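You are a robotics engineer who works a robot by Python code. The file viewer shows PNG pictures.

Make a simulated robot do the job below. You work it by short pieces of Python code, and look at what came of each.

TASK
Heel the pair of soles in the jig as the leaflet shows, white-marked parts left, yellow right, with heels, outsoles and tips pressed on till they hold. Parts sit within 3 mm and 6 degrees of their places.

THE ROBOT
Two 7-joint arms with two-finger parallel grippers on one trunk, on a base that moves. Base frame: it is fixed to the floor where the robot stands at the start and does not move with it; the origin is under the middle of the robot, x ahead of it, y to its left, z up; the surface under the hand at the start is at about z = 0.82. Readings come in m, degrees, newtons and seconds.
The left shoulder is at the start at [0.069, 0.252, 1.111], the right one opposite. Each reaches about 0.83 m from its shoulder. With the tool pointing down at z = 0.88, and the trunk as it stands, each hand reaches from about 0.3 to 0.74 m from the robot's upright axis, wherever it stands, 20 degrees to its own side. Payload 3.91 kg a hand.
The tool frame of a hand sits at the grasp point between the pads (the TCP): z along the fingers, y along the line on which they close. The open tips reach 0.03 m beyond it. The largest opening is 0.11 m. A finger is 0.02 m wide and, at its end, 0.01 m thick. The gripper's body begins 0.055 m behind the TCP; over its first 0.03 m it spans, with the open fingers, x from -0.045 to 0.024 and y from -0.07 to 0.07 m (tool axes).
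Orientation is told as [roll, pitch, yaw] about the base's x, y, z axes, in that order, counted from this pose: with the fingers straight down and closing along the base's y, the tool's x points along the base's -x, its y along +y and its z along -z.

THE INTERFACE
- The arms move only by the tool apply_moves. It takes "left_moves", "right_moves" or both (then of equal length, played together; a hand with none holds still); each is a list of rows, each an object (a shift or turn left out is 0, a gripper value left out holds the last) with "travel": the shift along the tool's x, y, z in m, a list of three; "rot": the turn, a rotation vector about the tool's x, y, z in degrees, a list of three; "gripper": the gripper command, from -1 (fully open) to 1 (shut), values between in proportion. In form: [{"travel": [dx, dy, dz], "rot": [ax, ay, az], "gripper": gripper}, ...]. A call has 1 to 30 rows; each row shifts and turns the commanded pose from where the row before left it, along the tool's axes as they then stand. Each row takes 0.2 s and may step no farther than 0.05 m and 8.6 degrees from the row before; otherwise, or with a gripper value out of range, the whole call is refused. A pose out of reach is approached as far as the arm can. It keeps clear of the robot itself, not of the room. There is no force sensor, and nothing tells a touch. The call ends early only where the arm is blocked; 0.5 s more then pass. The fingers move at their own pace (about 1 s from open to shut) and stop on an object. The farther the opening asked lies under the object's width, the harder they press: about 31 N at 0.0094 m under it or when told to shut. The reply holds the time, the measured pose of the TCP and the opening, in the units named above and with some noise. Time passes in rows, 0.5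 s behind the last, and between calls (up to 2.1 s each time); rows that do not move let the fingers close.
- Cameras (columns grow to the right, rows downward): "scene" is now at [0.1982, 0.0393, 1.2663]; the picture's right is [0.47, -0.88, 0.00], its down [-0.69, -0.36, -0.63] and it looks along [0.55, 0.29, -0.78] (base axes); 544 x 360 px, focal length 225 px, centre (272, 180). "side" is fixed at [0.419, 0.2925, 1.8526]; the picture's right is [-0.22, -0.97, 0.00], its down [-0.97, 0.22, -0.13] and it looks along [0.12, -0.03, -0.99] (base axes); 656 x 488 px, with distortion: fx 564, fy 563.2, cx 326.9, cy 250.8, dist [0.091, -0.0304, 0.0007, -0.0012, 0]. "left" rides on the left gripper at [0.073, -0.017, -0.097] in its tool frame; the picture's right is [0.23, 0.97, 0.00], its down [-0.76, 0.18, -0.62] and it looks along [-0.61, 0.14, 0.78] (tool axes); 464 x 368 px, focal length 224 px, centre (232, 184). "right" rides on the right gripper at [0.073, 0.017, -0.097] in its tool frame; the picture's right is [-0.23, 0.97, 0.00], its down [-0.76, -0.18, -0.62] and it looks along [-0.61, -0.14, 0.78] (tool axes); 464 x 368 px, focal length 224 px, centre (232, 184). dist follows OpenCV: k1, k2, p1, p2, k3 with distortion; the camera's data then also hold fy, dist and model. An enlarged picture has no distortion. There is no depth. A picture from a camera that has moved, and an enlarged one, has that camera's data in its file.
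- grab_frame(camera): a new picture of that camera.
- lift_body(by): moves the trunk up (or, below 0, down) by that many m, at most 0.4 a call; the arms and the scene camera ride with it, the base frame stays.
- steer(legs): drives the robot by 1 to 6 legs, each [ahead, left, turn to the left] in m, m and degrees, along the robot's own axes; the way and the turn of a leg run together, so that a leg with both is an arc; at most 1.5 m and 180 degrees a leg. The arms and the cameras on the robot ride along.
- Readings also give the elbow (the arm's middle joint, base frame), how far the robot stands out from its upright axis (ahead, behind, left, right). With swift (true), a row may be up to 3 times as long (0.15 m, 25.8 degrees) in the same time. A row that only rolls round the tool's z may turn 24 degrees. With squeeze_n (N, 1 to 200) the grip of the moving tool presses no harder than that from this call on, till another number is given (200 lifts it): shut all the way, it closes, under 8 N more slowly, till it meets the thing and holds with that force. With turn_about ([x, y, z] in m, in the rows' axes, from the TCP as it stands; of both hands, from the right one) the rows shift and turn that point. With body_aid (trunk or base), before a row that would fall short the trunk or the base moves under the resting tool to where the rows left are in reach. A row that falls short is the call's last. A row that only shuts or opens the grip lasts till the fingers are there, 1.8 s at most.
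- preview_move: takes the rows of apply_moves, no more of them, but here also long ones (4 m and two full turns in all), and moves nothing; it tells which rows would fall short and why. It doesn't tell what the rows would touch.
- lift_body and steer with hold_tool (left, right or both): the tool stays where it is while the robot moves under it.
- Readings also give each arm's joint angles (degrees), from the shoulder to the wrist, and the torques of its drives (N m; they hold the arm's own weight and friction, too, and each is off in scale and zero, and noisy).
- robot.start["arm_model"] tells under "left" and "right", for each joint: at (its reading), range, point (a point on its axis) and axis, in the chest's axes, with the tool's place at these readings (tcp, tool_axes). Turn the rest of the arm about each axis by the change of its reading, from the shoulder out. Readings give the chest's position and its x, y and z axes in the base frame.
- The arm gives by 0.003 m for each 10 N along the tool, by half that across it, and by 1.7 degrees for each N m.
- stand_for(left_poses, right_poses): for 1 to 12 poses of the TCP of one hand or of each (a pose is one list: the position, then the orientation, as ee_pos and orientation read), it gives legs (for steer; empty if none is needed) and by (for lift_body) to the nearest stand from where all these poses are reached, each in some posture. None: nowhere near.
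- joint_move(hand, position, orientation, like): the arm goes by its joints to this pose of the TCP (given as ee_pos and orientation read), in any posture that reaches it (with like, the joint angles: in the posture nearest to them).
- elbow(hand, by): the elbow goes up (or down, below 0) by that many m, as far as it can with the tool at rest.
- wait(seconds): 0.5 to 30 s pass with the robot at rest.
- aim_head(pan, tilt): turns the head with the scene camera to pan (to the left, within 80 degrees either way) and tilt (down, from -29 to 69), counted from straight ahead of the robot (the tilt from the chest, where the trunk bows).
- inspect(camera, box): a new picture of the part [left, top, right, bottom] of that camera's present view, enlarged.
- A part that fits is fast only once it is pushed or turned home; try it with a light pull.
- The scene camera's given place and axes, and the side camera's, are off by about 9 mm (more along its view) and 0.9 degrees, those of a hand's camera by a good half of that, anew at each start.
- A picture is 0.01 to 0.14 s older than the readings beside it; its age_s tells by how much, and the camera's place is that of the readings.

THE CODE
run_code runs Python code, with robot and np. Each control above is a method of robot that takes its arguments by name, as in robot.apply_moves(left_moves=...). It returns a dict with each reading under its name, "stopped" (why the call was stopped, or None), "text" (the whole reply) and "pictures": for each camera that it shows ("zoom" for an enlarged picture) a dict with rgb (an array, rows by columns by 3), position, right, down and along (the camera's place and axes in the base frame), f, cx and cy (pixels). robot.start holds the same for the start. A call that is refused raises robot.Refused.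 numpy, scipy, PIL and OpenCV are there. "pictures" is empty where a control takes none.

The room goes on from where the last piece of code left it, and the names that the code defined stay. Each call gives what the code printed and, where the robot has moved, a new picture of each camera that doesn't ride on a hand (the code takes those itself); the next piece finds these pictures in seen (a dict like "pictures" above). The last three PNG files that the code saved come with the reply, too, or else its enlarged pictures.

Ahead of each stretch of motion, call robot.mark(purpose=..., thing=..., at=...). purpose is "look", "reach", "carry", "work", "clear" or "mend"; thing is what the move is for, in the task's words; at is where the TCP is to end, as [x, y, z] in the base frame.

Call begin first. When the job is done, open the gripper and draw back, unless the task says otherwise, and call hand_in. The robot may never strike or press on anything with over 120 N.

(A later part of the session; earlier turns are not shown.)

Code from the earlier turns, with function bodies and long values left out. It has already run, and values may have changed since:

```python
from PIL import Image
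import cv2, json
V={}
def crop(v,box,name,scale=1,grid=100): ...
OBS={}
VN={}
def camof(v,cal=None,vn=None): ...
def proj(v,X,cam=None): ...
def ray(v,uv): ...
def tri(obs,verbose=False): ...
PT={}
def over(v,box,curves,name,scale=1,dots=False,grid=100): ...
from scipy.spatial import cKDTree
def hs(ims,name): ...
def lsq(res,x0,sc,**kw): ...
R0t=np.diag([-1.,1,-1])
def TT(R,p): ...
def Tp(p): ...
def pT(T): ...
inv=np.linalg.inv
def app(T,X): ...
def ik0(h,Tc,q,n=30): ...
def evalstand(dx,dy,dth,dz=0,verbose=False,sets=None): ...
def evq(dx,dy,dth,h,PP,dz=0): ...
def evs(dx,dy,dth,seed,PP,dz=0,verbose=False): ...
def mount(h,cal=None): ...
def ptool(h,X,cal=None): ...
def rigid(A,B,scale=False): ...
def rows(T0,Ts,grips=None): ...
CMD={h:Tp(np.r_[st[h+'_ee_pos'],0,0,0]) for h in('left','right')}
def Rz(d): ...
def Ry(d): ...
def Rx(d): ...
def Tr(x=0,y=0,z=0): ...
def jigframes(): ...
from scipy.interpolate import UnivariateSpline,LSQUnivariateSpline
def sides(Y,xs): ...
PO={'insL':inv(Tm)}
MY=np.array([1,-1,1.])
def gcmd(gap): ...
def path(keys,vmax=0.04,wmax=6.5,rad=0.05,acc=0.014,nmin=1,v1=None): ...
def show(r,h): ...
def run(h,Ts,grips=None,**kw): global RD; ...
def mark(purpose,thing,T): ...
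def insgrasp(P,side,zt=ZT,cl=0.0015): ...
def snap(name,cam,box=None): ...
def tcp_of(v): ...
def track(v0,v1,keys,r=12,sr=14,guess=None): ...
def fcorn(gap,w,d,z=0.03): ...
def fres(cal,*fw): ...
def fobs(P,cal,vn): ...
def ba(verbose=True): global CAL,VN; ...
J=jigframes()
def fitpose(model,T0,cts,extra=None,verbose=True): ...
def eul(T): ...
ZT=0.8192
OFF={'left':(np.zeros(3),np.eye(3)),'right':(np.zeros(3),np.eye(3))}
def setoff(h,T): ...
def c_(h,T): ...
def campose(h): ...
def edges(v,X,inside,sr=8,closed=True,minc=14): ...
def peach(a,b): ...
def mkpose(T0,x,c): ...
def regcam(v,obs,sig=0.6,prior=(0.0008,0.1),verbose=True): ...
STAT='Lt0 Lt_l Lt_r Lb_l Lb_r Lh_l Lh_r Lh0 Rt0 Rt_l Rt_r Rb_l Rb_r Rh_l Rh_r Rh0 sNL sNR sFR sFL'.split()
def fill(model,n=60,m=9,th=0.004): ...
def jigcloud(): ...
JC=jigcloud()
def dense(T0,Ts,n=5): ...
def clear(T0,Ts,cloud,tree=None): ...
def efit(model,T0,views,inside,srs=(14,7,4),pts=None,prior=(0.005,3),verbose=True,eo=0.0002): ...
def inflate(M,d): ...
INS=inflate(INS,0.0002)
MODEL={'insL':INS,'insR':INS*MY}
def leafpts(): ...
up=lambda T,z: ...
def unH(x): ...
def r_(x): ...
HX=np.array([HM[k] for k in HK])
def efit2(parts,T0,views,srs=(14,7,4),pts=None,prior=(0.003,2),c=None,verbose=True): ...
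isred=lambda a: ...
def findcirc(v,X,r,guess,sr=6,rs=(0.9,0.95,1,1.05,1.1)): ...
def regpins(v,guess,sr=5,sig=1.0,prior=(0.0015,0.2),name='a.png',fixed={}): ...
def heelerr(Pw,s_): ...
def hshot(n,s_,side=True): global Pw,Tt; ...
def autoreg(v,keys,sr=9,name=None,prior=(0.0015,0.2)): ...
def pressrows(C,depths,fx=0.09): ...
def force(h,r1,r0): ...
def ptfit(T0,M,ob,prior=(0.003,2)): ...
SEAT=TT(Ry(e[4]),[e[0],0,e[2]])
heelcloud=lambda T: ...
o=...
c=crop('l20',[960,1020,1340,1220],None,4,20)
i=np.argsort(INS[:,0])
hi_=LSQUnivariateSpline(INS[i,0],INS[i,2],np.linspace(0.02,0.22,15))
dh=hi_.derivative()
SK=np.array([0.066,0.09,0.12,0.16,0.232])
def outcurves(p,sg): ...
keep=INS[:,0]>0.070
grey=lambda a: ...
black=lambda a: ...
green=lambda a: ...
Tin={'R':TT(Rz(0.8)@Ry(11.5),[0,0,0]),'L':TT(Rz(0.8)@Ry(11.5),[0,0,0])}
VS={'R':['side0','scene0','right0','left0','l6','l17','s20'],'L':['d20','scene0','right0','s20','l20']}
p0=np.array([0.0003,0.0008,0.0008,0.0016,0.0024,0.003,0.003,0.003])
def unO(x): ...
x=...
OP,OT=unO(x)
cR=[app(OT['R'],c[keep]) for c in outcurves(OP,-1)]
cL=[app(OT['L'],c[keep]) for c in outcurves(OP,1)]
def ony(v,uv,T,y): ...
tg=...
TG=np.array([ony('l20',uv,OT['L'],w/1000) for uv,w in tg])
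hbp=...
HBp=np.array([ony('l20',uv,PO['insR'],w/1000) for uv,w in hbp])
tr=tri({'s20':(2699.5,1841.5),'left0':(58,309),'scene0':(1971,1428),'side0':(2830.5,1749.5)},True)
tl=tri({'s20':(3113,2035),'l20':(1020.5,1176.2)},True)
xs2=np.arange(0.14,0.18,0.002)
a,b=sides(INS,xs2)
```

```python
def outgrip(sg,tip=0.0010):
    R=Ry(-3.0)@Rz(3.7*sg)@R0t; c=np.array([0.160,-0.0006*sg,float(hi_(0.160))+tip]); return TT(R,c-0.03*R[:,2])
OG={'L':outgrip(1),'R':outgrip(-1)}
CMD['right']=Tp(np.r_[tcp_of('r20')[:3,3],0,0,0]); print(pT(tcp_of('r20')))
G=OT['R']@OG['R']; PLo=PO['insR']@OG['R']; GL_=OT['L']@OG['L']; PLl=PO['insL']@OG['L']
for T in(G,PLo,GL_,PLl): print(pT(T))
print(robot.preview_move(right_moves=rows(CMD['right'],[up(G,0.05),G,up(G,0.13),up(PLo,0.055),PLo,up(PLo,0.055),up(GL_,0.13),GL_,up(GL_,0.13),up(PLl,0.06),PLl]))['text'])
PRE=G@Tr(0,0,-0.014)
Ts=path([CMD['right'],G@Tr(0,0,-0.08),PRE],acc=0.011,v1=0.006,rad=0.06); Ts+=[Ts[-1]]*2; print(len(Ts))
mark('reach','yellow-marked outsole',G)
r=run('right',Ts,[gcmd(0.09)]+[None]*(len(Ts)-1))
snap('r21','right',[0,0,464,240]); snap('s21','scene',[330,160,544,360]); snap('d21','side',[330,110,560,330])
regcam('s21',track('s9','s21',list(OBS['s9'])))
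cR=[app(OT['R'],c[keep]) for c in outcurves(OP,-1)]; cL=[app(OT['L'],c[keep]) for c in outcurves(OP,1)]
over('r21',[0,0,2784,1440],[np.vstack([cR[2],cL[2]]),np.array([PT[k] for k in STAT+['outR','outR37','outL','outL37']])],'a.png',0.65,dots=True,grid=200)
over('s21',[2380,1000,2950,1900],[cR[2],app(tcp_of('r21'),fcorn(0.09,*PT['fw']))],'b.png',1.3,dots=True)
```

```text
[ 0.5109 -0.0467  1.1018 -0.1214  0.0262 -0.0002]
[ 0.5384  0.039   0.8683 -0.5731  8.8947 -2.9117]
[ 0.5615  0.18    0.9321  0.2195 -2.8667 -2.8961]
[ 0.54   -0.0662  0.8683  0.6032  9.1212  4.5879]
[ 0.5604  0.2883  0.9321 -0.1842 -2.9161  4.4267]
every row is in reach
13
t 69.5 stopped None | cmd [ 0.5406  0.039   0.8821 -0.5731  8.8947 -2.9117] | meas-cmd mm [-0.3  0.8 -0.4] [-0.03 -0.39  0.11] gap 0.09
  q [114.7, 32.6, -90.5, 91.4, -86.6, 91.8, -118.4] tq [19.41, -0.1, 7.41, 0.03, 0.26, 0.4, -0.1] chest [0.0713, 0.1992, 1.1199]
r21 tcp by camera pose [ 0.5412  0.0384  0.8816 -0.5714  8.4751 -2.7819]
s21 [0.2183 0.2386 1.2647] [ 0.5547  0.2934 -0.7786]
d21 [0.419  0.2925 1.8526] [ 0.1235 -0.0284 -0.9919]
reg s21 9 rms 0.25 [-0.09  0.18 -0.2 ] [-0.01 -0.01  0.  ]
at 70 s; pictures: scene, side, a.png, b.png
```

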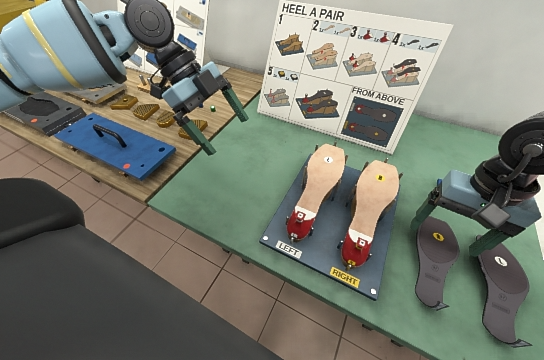

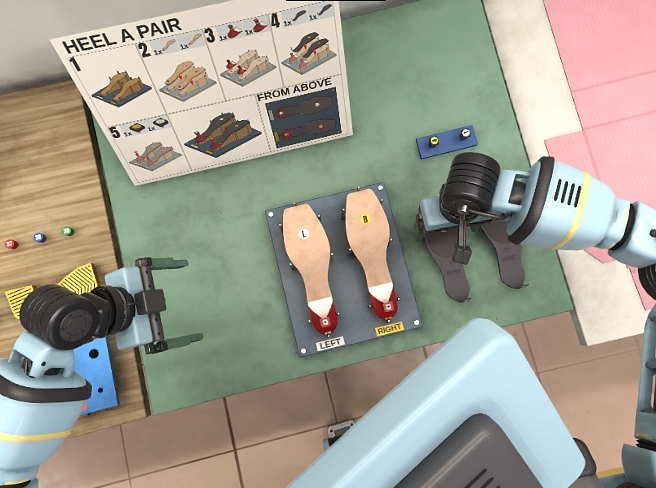

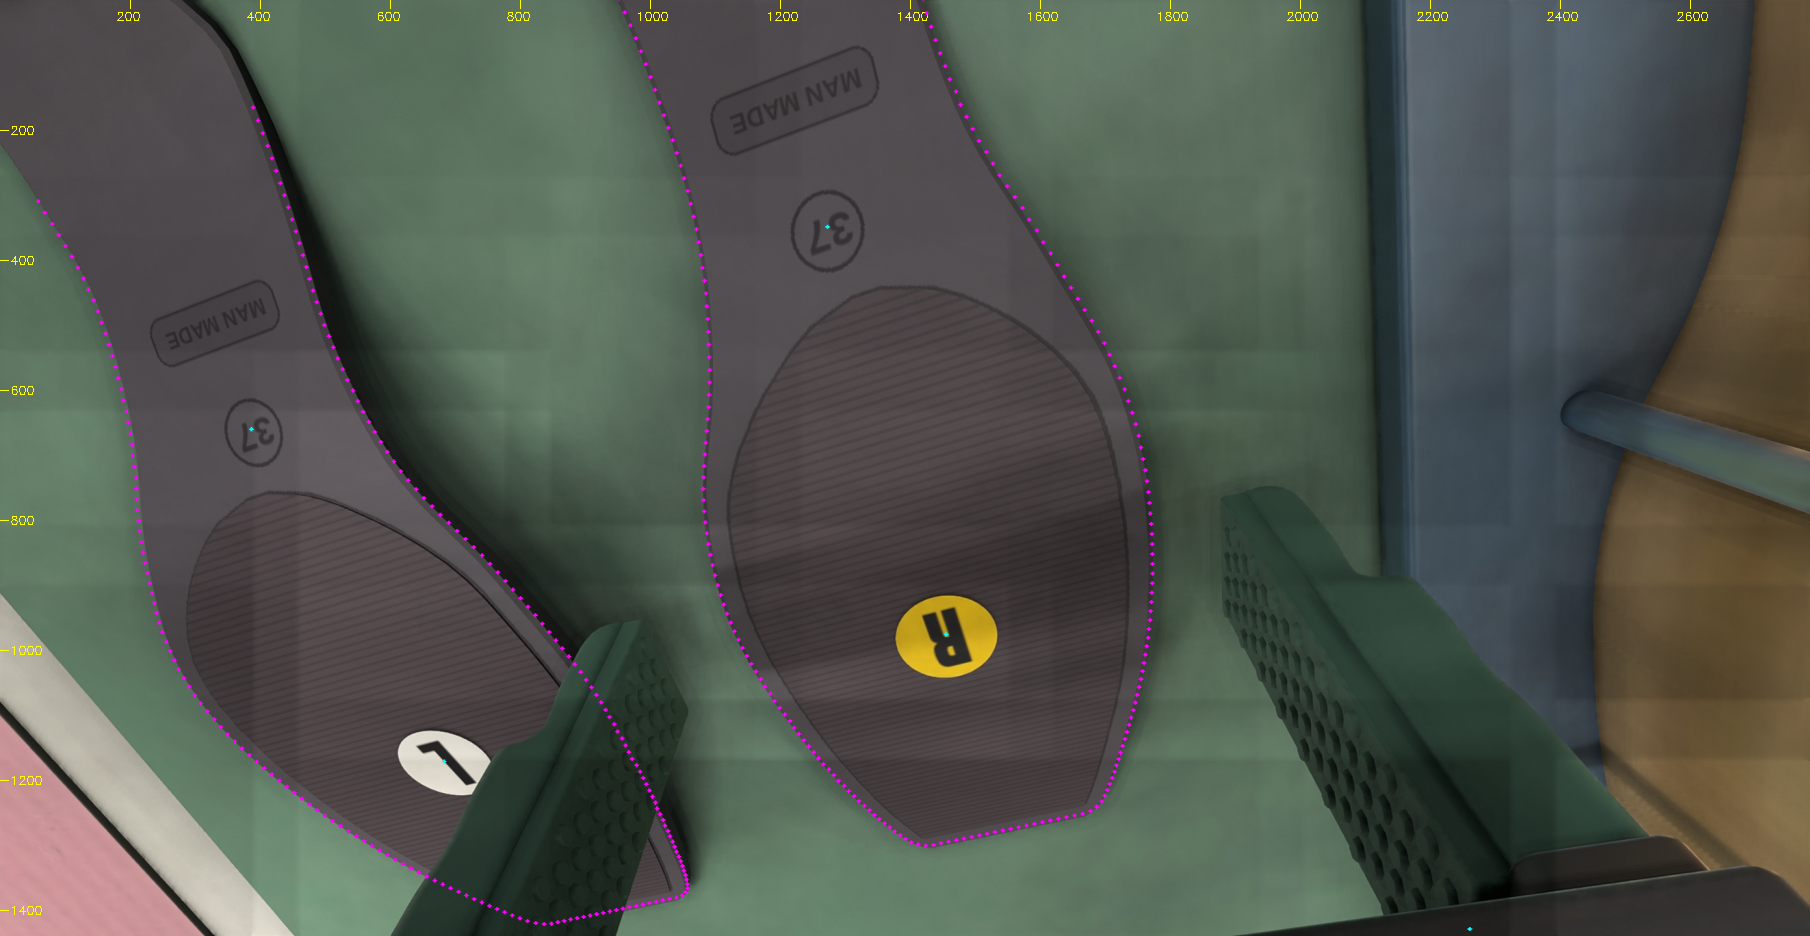

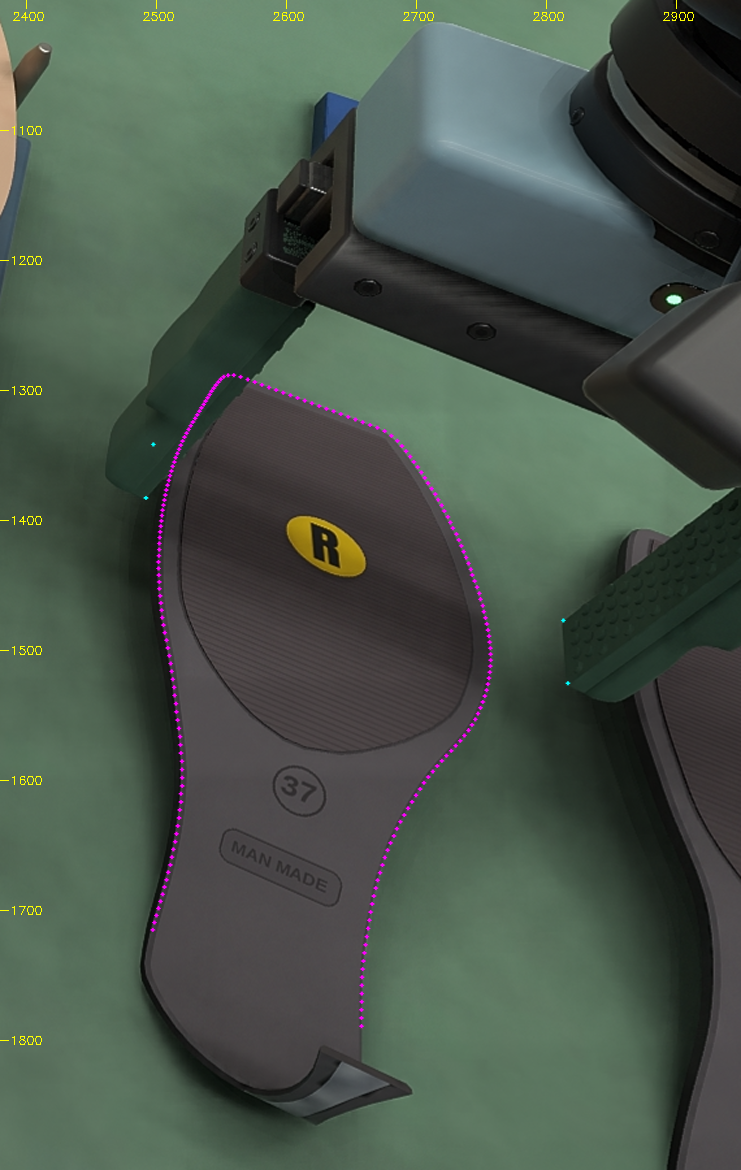

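```python
def findring(v,T,c,slope,r,guess=None,sr=10,disc=False):
    th=np.linspace(0,2*np.pi,72,endpoint=False); X=app(T,c); c0=proj(v,X); guess=c0 if guess is None else np.array(guess)
    ring=lambda k:proj(v,app(T,c+(np.c_[np.cos(th),np.sin(th),0*th]*r*k)@Ry(-slope).T))-c0
    R_=int(np.abs(ring(1.2)).max()+sr+10); x0,y0=int(guess[0])-R_,int(guess[1])-R_
    g=cv2.GaussianBlur(crop(V[v]['rgb'],[x0,y0,x0+2*R_,y0+2*R_],None,grid=0).astype(np.float32).mean(2),(0,0),1.0)
    du,dv=np.meshgrid(np.arange(-sr,sr+.01,0.5),np.arange(-sr,sr+.01,0.5)); du=du.ravel();dv=dv.ravel(); best=(-1e9,)
    f=lambda P:cv2.remap(g,(P[None,:,0]+du[:,None]+guess[0]-x0-.5).astype(np.float32),(P[None,:,1]+dv[:,None]+guess[1]-y0-.5).astype(np.float32),cv2.INTER_LINEAR)
    for k in np.arange(0.9,1.101,0.01):
        if disc: sc=np.clip(f(ring(k-0.02))-f(ring(k+0.02)),0,200).mean(1)
        else: sc=np.clip(np.minimum(f(ring(k-0.1)),f(ring(k+0.1)))-f(ring(k)),-5,25).mean(1)
        i=sc.argmax()
        if sc[i]>best[0]: best=(round(float(sc[i]),1),guess[0]+du[i],guess[1]+dv[i],round(k,2))
    return best
M37=np.array([0.108,0,0.0542]); MD=np.array([0.1714,0,0.0729])
def ofeat(v,T,sr=10,which=('37','d')):
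    o={}
    if '37' in which: b=findring(v,T,M37,31,0.0054,sr=sr); print(v,'37',np.round(b,2),end=' '); o['37']=np.array(b[1:3])
    if 'd' in which: b=findring(v,T,MD,1.5,0.0088,sr=sr,disc=True); print(v,'disc',np.round(b,2),end=''); o['d']=np.array(b[1:3])
    print(); return o
OF={(v,s_):ofeat(v,OT[s_]) for v,s_ in[('r21','R'),('s21','R'),('s20','R'),('d20','R'),('l17','R'),('l6','R'),('left0','R'),('right0','R'),('right0','L'),('s20','L')] }
OF['r21','L']=ofeat('r21',OT['L'],which=('37',))
P37=tri({v:OF[v,'R']['37'] for v in('s20','d20','l17','l6','right0','left0')},True); PD=tri({v:OF[v,'R']['d'] for v in('s20','d20','l17','l6','right0')},True)
print(app(inv(OT['R']),P37),app(inv(OT['R']),PD)); print(app(inv(OT['L']),tri({v:OF[v,'L']['37'] for v in('s20','right0')},True)),app(inv(OT['L']),tri({v:OF[v,'L']['d'] for v in('s20','right0')},True)))
hs([crop('s21',[2440,1300,2540,1400],None,6,20),crop('s21',[2780,1450,2880,1550],None,6,20)],'a.png')
```

```text
r21 37 [  25.   1273.24  355.97    0.97] r21 disc [  61.6  1456.22  981.68    1.01]
s21 37 [  12.3  2610.24 1608.69    0.98] s21 disc [  21.4  2630.93 1420.09    1.02]
s20 37 [  12.9  2611.9  1608.62    0.98] s20 disc [  29.   2632.41 1419.72    1.02]
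d20 37 [  13.3  2715.25 1533.03    0.98] d20 disc [  41.8  2661.01 1323.79    1.02]
l17 37 [ 23.9  515.4  693.17   0.98] l17 disc [  40.2   592.22 1000.72    1.01]
l6 37 [ 24.8  269.13 161.96   0.99] l6 disc [ 57.4  409.22 691.74   1.01]
left0 37 [ 11.4  237.61 539.24   0.98] left0 disc [ 31.1  283.84 728.48   1.02]
right0 37 [  17.2  1754.66  186.68    0.98] right0 disc [  43.   1781.35  502.17    1.02]
right0 37 [  15.8  1302.27  319.64    0.98] right0 disc [  72.5  1374.34  606.31    1.02]
s20 37 [  12.9  3018.08 1783.74    0.98] s20 disc [  54.5  3007.55 1566.87    1.02]
r21 37 [ 24.8  390.4  666.42   0.97] 
[0.4802 0.0375 0.8358] {'s20': [0.1, -0.6], 'd20': [-0.1, -0.5], 'l17': [-0.4, -0.3], 'l6': [0.2, -0.6], 'right0': [0.7, 0.4], 'left0': [0.0, 0.6]}
[0.5462 0.0385 0.8408] {'s20': [-0.0, -0.6], 'd20': [-0.2, -0.9], 'l17': [-0.1, -0.3], 'l6': [-0.3, -0.7], 'right0': [0.9, 0.2]}
[0.1081 0.     0.0543] [ 0.1717 -0.      0.0729]
[ 0.4816 -0.0665  0.8354] {'s20': [-0.0, -0.2], 'right0': [-0.1, -0.1]}
[ 0.5476 -0.0654  0.8406] {'s20': [-0.0, -0.0], 'right0': [-0.0, -0.0]}
[0.1083 0.     0.0537] [0.1717 0.0001 0.0727]
at 70 s; pictures: a.png
```

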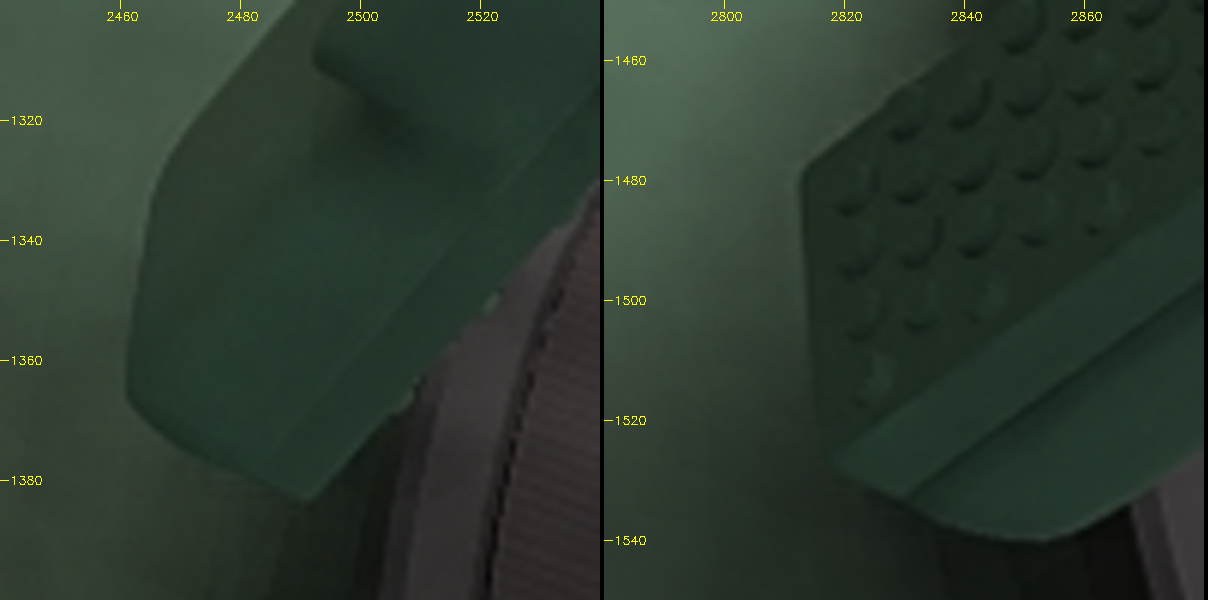

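```python
M37=np.array([0.1081,0,0.0541]); MD=np.array([0.1717,0,0.0728])
sil=lambda a,b:a[0]>a[1]-3 and a.max()<135 and green(b)
def reghand(v,pts,curves=[],fing=[],prior=(0.0015,0.15),srs=(8,4),verbose=True):
    h=V[v]['cam']; ps=np.array([prior[0]]*3+[np.radians(prior[1])]*3); x=VN.get(v,np.zeros(6))
    for sr in (srs if curves else srs[:1]):
        VN[v]=x; E=[(X,edges(v,X,fn,sr,minc=10)) for X,fn in curves]
        def res(x):
            cam=camof(v,None,{v:x}); r=[(proj(v,X,cam)-uv)/0.8 for X,uv in pts]
            r+=[((proj(v,X[e[0]],cam)-e[1])*e[2]).sum(1)/4 for X,e in E if len(e[0])]
            T=TT(*cam)@inv(mount(h))
            for vo,gap,i,uv in fing: r.append((proj(vo,app(T,fcorn(gap,*PT['fw'])[i]))-uv)/0.6)
            r.append(x/ps); return np.concatenate(r)
        s=lsq(res,x,1e-3,loss='soft_l1'); x=s.x
    VN[v]=x; T=tcp_of(v)
    if verbose: print('reghand',v,np.round(x[:3]*1000,2),np.round(np.degrees(x[3:]),2),'pts',[np.round(proj(v,X)-uv,1).tolist() for X,uv in pts],'fing',[np.round(proj(vo,app(T,fcorn(gap,*PT['fw'])[i]))-uv,1).tolist() for vo,gap,i,uv in fing],'\n tcp',pT(T))
    return T
pts=[(app(OT['R'],M37),OF['r21','R']['37']),(app(OT['R'],MD),OF['r21','R']['d']),(app(OT['L'],M37),OF['r21','L']['37'])]
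fing=[('s21',0.09,2,(2491.3,1383.8)),('s21',0.09,1,(2812.5,1478)),('s21',0.09,0,(2816.3,1526.8))]
wall=lambda s_:app(OT[s_],outcurves(OP,1 if s_=='L' else -1)[1])
T1=reghand('r21',pts); T1=reghand('r21',pts,[(wall('R'),sil)]); Tt=reghand('r21',pts,[(wall('R'),sil)],fing)
print('tips over underside',app(inv(G),Tt[:3,3])*1000)
```

```text
reghand r21 [-0.35  0.68  0.19] [-0.15  0.07 -0.03] pts [[0.2, 0.4], [0.1, -0.5], [-0.3, 0.0]] fing [] 
 tcp [ 0.5407  0.0388  0.8817 -0.7292  8.5362 -2.8385]
reghand r21 [-0.53  0.13  0.61] [0.02 0.04 0.01] pts [[1.9, 1.1], [0.8, -1.4], [0.7, -0.2]] fing [] 
 tcp [ 0.5406  0.0386  0.8821 -0.5482  8.5157 -2.7683]
reghand r21 [-0.67  0.32  0.42] [-0.05 -0.01  0.03] pts [[1.7, 1.3], [0.7, -0.8], [0.4, -0.2]] fing [[0.6, 0.1], [1.1, 0.0], [0.8, -0.3]] 
 tcp [ 0.5405  0.0387  0.882  -0.6196  8.4654 -2.7638]
tips over underside [  0.0081  -0.2949 -13.8889]
at 70 s; pictures: none, as the robot has not moved
```

```python
setoff('right',Tt)
Ts=[c_('right',G@Tr(0,0,-z)) for z in(0.011,0.006,0.002,0.0,0.0)]
r=run('right',Ts)
def rgrip(n,s_,G,gap):
    v='r%d'%n; snap(v,'right',[20 if s_=='R' else 150,20,464 if s_=='L' else 320,230])
    o=ofeat(v,OT[s_],sr=16); pts=[(app(OT[s_],M37),o['37']),(app(OT[s_],MD),o['d'])]
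    oth='L' if s_=='R' else None
    if oth: pts.append((app(OT[oth],M37),ofeat(v,OT[oth],sr=16,which=('37',))['37']))
    reghand(v,pts); T=reghand(v,pts,[(wall(s_),sil)]); print('hand vs grip mm',np.round(app(inv(G),T[:3,3])*1000,2),np.round(eul(inv(G)@T)[3:],2)); return T
Tt=rgrip(22,'R',G,0.09)
snap('s22','scene',[330,160,544,360]); regcam('s22',track('s9','s22',list(OBS['s9'])))
over('s22',[2400,1300,2900,1650],[app(OT['R'],outcurves(OP,-1)[0][keep]),app(Tt,fcorn(0.09,*PT['fw']))],'b.png',3,dots=True)
```

```text
off right [-0.04 -0.29 -0.11] [-0.07 -0.43  0.15]
t 70.8 stopped None | cmd [ 0.5385  0.0393  0.8684 -0.5276  9.3241 -3.0594] | meas-cmd mm [-1.4  1.6  0.1] [ 0.13 -0.12  0.26] gap 0.09
  q [113.3, 32.6, -90.9, 91.3, -87.1, 90.9, -118.5] tq [18.23, 0.16, 7.48, -0.5, 0.11, 0.27, -0.13] chest [0.0713, 0.1992, 1.1199]
r22 tcp by camera pose [ 0.5377  0.0391  0.8676 -0.3714  9.3277 -2.8661]
r22 37 [  25.   1257.69  408.88    0.97] r22 disc [  58.1  1454.68 1066.6     1.01]
r22 37 [ 25.   317.18 732.46   0.97] 
reghand r22 [-0.15  0.91  0.66] [-0.19  0.06  0.09] pts [[0.2, 0.1], [-0.0, -0.4], [-0.2, 0.2]] fing [] 
 tcp [ 0.5374  0.0397  0.8682 -0.5688  9.3815 -2.8111]
reghand r22 [-0.45  0.29  1.15] [ 0.03 -0.03  0.12] pts [[2.3, 0.5], [1.0, -2.2], [0.9, 0.0]] fing [] 
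 tcp [ 0.5373  0.0395  0.8687 -0.3431  9.3033 -2.7394]
hand vs grip mm [ 1.19  0.51 -0.26] [-0.2   0.41 -0.17]
s22 [0.2183 0.2386 1.2647] [ 0.5547  0.2934 -0.7786]
reg s22 9 rms 0.25 [-0.12  0.18 -0.18] [-0.   -0.01  0.  ]
at 71 s; pictures: scene, side, b.png
```

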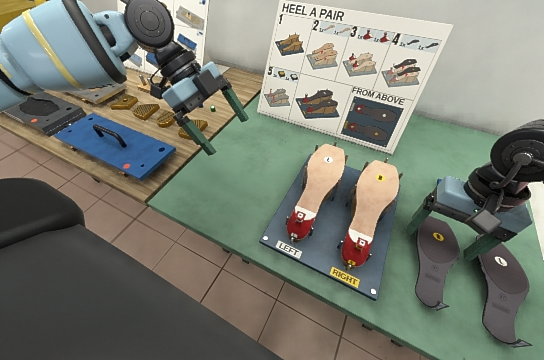

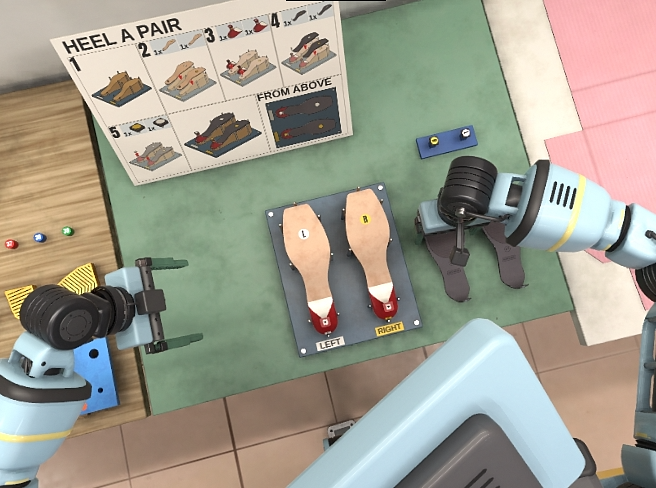

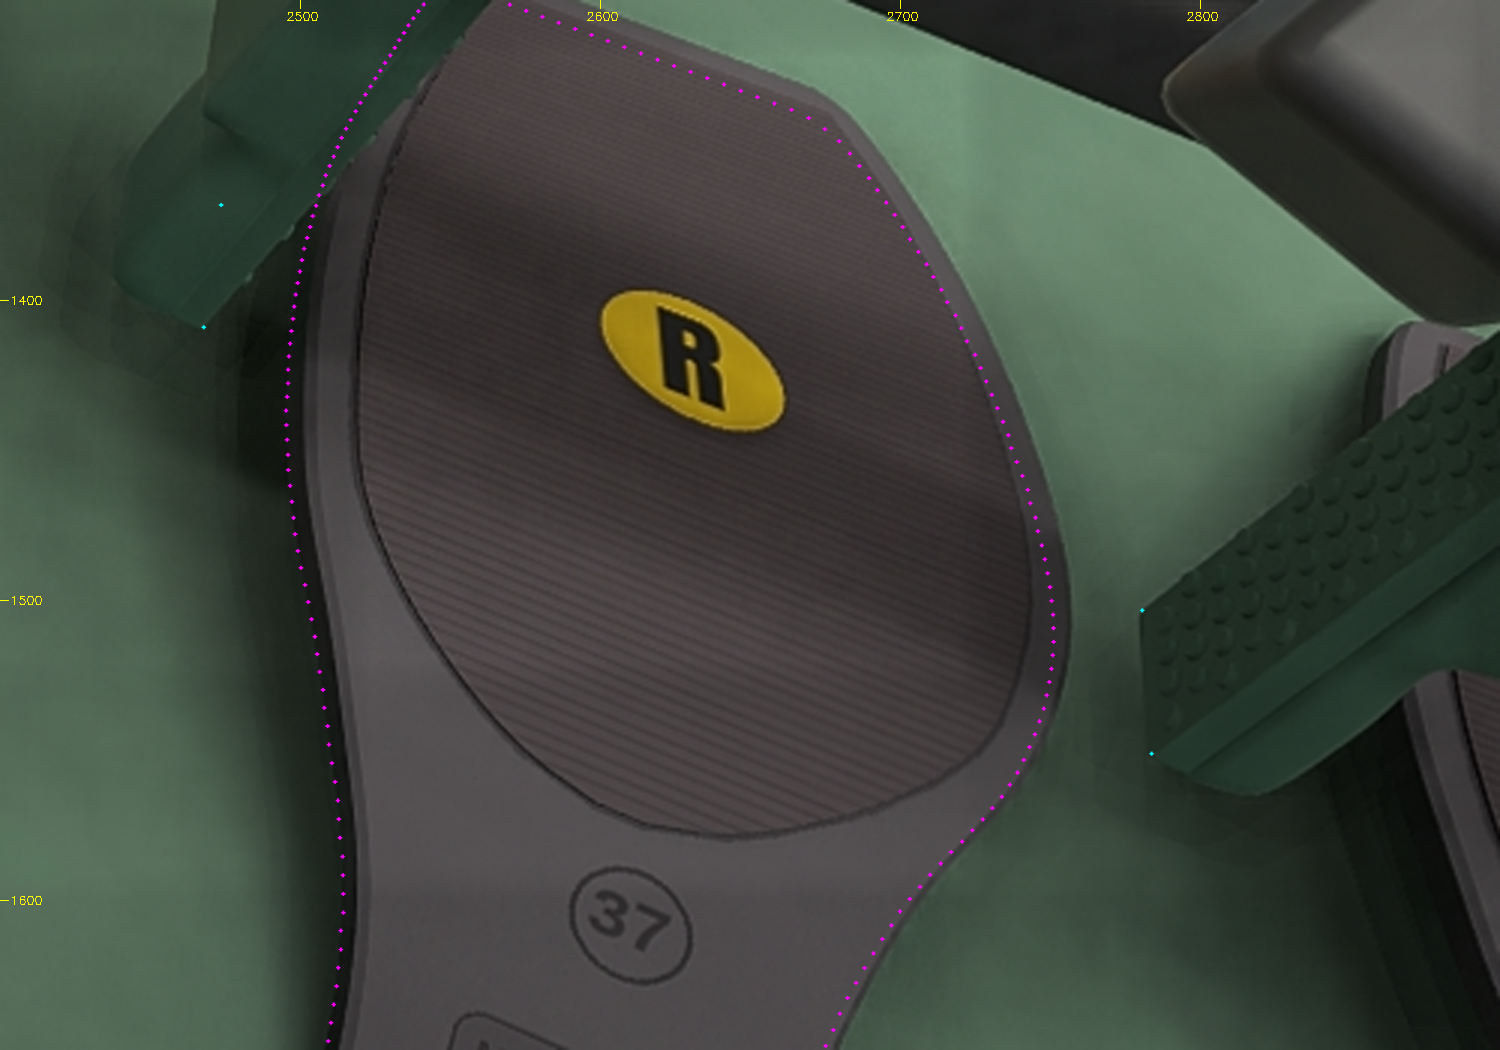

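```python
r=run('right',[CMD['right']],[1.0])
snap('r23','right',[20,0,330,230]); snap('s23','scene',[330,160,544,360]); snap('d23','side',[400,230,510,311]); regcam('s23',track('s9','s23',list(OBS['s9'])))
over('r23',[800,0,2000,1380],[wall('R')[keep]],'a.png',0.9,dots=True)
over('s23',[2380,1250,2900,1900],[app(OT['R'],outcurves(OP,-1)[0][keep]),wall('R')[keep]],'b.png',2,dots=True)
```

```text
t 71.9 stopped None | cmd [ 0.5385  0.0393  0.8684 -0.5276  9.3241 -3.0594] | meas-cmd mm [-1.5  1.4  0.1] [ 0.13 -0.12  0.26] gap 0.0729
  q [113.3, 32.6, -90.9, 91.4, -87.1, 90.9, -118.5] tq [18.74, -0.1, 8.22, -0.03, 0.35, 0.37, -0.13] chest [0.0713, 0.1992, 1.1199]
r23 tcp by camera pose [ 0.5377  0.039   0.8675 -0.382   9.3193 -2.8676]
s23 [0.2183 0.2385 1.2647] [ 0.5547  0.2934 -0.7786]
d23 [0.419  0.2925 1.8526] [ 0.1235 -0.0284 -0.9919]
reg s23 9 rms 0.31 [-0.15  0.19 -0.08] [ 0.   -0.    0.01]
at 72 s; pictures: scene, side, a.png, b.png
```

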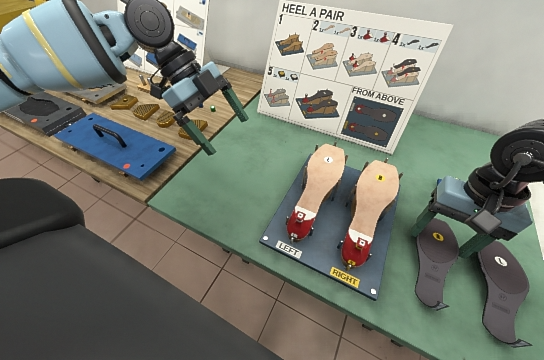

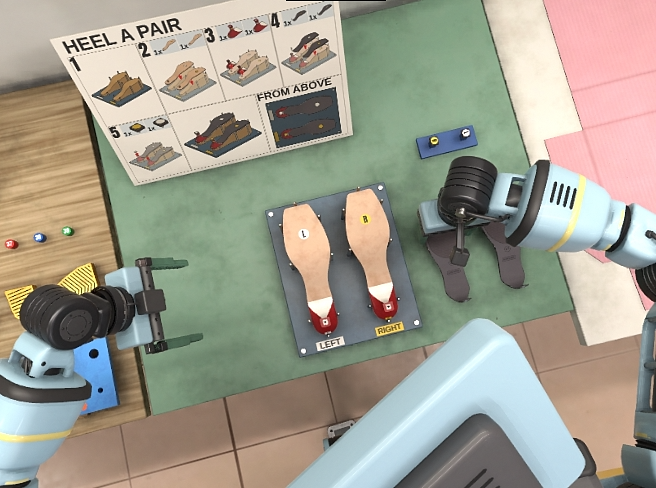

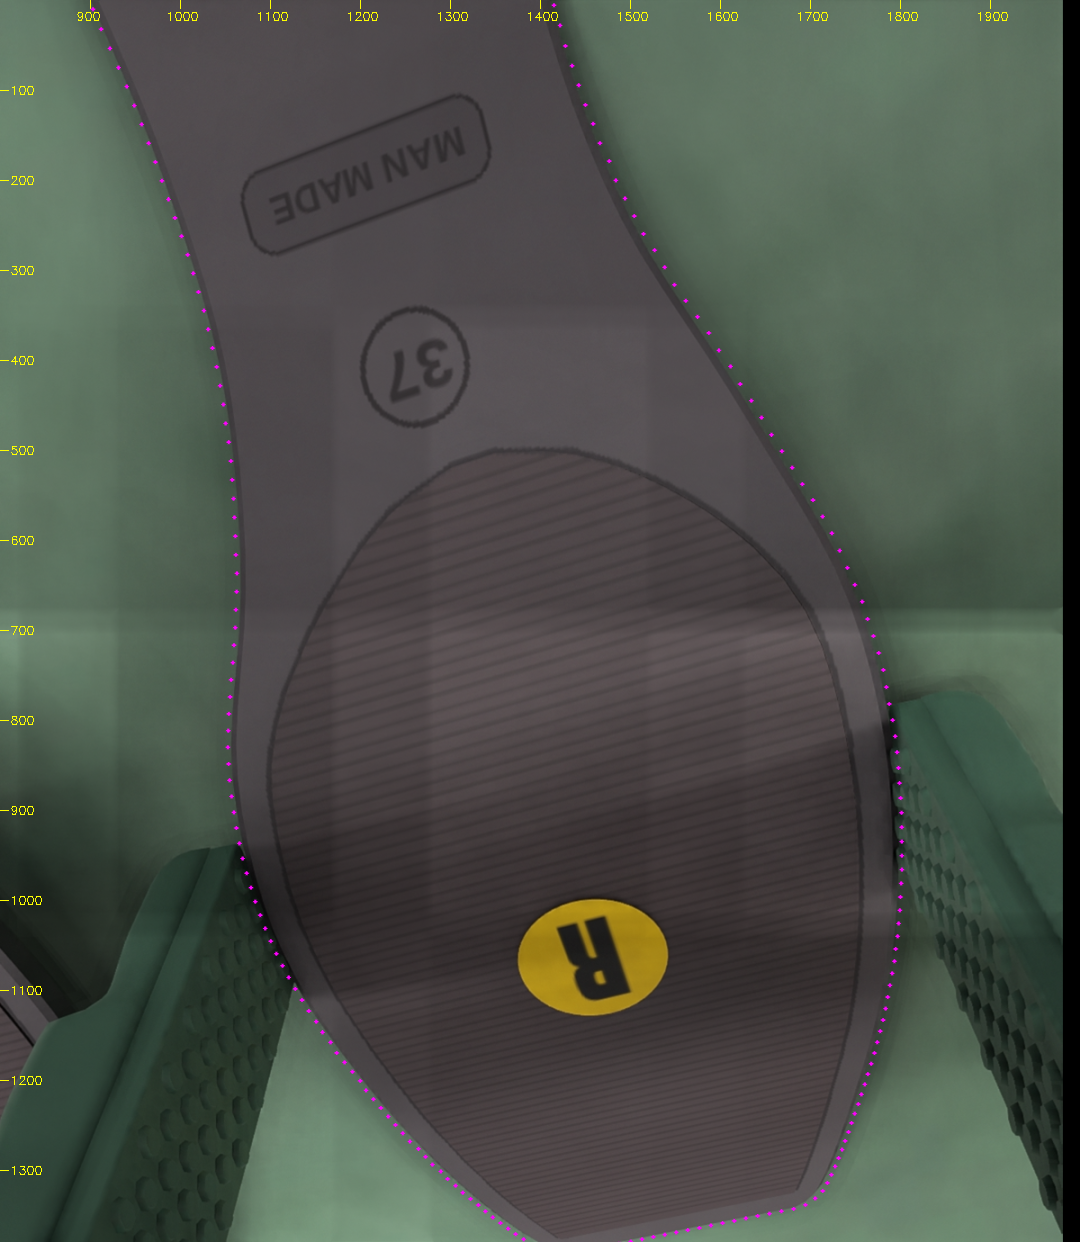

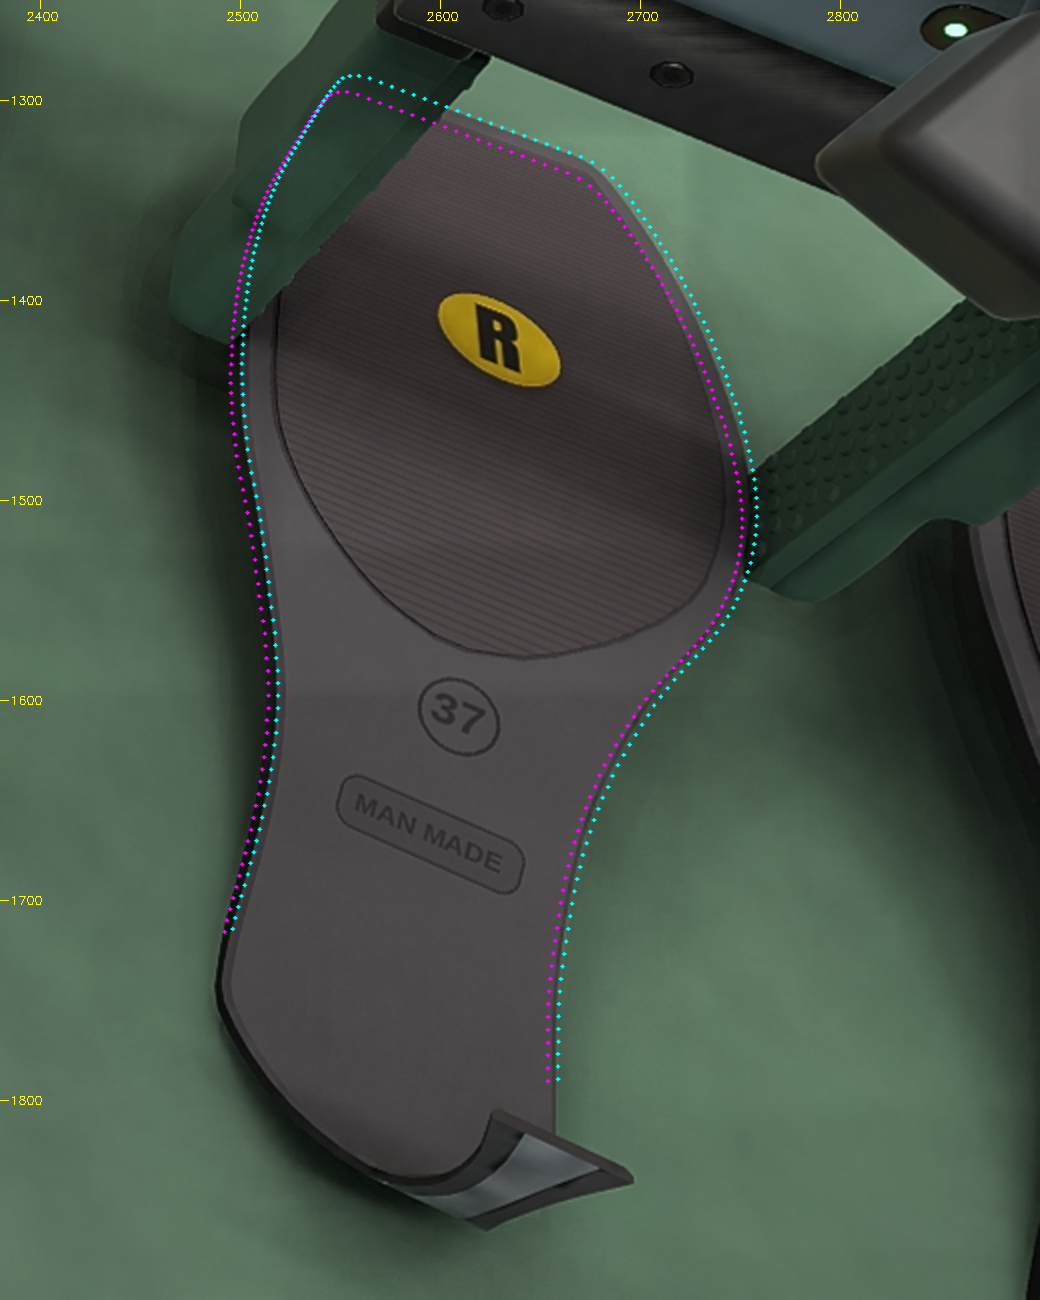

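```python
VN['r23']=VN['r22'].copy(); Tt=tcp_of('r23')
def outfit(T0,s_,fviews,eviews,extra=[],prior=(0.002,1.0),sr=10,fn=None):
    pts=list(extra)
    for v in fviews:
        w=('37','d') if isinstance(v,str) else v[1]; v=v if isinstance(v,str) else v[0]
        o=ofeat(v,T0,sr=sr,which=w); pts+=[(v,dict(d=MD)[k] if k=='d' else M37,o[k]) for k in o]*2
    cv_=outcurves(OP,1 if s_=='L' else -1)
    P=efit2([(cv_[1][keep],fn or (lambda a,b:a[0]>a[1]-3 and a.max()<135 and b.sum()>a.sum()+20))],T0,eviews,srs=(6,3),pts=pts,prior=prior,c=[0.14,0,0.06])
    print(' resid',[(v,np.round(proj(v,app(P,m))-uv,1).tolist()) for v,m,uv in pts]); return P
Pw=outfit(Tr(0,0.0006,0)@OT['R'],'R',['r23','s23'],['s23']); HOLD=inv(Tt)@Pw; print(eul(HOLD),eul(inv(OG['R'])))
PLo=PO['insR']@inv(HOLD); print(pT(PLo))
OFF['right']=(np.array([-0.0006,0.0003,0.0001]),Ry(-0.2)@Rz(0.2))
C0=CMD['right']
OC={s_:np.vstack([fill(INS*[1,sg,1],th=0)[fill(INS)[:,0]>0.062],[[x,y*w,z] for (x,w,z) in TG for y in(-1,0,1)]]) for s_,sg in(('L',1),('R',-1))}
def allcloud(extra=[]):
    hc=np.array([[x,y,z] for z in np.arange(0.03,0.0691,0.002) for x in np.linspace(0.017,np.interp(z,HBp[::-1,2],HBp[::-1,0]),6) for y in(-.008,-.004,0,.004,.008)])
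    return cKDTree(np.vstack([JC.data]+[app(PO['ins'+s_],hc) for s_ in 'LR']+[app(PO['ins'+s_],fill(MODEL['ins'+s_],120,25,0)) for s_ in 'LR']+extra))
AC=allcloud()
K=[C0,Tr(0.008,0,0.085)@C0@TT(Ry(-6),[0,0,0]),c_('right',Tr(0.003,-0.06,0.062)@PLo),c_('right',Tr(0.003,0,0.058)@PLo),c_('right',Tr(0.001,0,0.025)@PLo)]
Ts=path(K,vmax=0.028,acc=0.007,v1=0.005); Ts+=[Ts[-1]]*3
print(len(Ts),clear(C0,Ts,app(HOLD,OC['R']),AC)); print([round(app(T@HOLD,OC['R'])[:,2].min()-ZT,4) for T in Ts[:5]])
mark('carry','yellow-marked outsole',PLo)
r=run('right',Ts)
def allsnap(n,side=True):
    snap('r%d'%n,'right',[100,0,464,230]); snap('s%d'%n,'scene',[260,130,430,310]); snap('d%d'%n,'side',[260,170,440,350]); snap('l%d'%n,'left',[125,85,320,220])
    regcam('s%d'%n,track('s9','s%d'%n,list(OBS['s9']))); regcam('l%d'%n,track('l20','l%d'%n,list(OBS['l20']),r=10,sr=14),prior=(0.0015,0.2))
allsnap(24)
Pw=tcp_of('r24')@HOLD; cv_=outcurves(OP,-1); TGf=np.vstack([TG,TG*MY])
over('r24',[600,0,2784,1380],[app(Pw,cv_[1][keep]),np.array([PT[k] for k in STAT])],'a.png',0.7,dots=True,grid=200)
over('l24',[900,900,1800,1320],[app(Pw,cv_[0][keep]),app(Pw,TG)],'b.png',2,dots=True)
hs([over('s24',[1950,900,2450,1650],[app(Pw,cv_[1][keep]),app(Pw,TGf)],None,1.4,dots=True),over('d24',[2000,1000,2500,1950],[app(Pw,cv_[1][keep]),app(Pw,TGf)],None,1.1,dots=True)],'c.png')
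```

```text
r23 37 [  25.   1260.88  408.19    0.98] r23 disc [  52.6  1458.63 1066.19    1.02]
s23 37 [  11.8  2609.23 1608.5     0.98] s23 disc [  21.3  2629.6  1419.72    1.02]
efit [('s23', 90)] med 0.28 d [0.34 1.32 0.67] [-1.88  1.1  -0.41]
 resid [('r23', [21.0, 0.0]), ('r23', [18.3, -2.0]), ('r23', [21.0, 0.0]), ('r23', [18.3, -2.0]), ('s23', [-4.1, -5.9]), ('s23', [-6.1, -4.4]), ('s23', [-4.1, -5.9]), ('s23', [-6.1, -4.4])]
[  0.1619  -0.0104   0.0876 177.8822  -3.7005 176.9122] [   0.163    -0.0111    0.0898 -180.       -3.      176.3   ]
[ 0.5593  0.1774  0.9318  2.3452 -3.4515 -2.4201]
17 [67.6 67.6 67.6 65.5 57.1 48.3 42.4 41.  33.5 26.8 18.5  9.6  5.4  3.8  3.8  3.8  3.8]
[np.float64(0.0033), np.float64(0.0145), np.float64(0.0295), np.float64(0.05), np.float64(0.07)]
t 75.4 stopped None | cmd [ 0.5609  0.1771  0.9567  2.3367 -3.2517 -2.6196] | meas-cmd mm [ 0.2  0.4 -1.8] [0.06 0.15 0.12] gap 0.0729
  q [122.7, 14.9, -88.2, 85.1, -89.2, 89.7, -107.2] tq [20.16, 0.06, 7.7, -1.01, 0.11, 0.29, -0.14] chest [0.0721, 0.1986, 1.1164]
r24 tcp by camera pose [ 0.5611  0.1758  0.956   2.5065 -3.1871 -2.571 ]
s24 [0.2189 0.2386 1.2628] [ 0.5546  0.2934 -0.7787]
d24 [0.419  0.2925 1.8526] [ 0.1235 -0.0284 -0.9919]
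l24 tcp by camera pose [  0.5091   0.506    0.9647  -0.102  -34.8452 -89.7155]
reg s24 12 rms 0.33 [-0.02  0.18 -0.07] [-0.01 -0.    0.  ]
reg l24 9 rms 0.67 [1.46 2.15 0.11] [-0.14  0.08 -0.05]
at 75 s; pictures: scene, side, a.png, b.png, c.png
```

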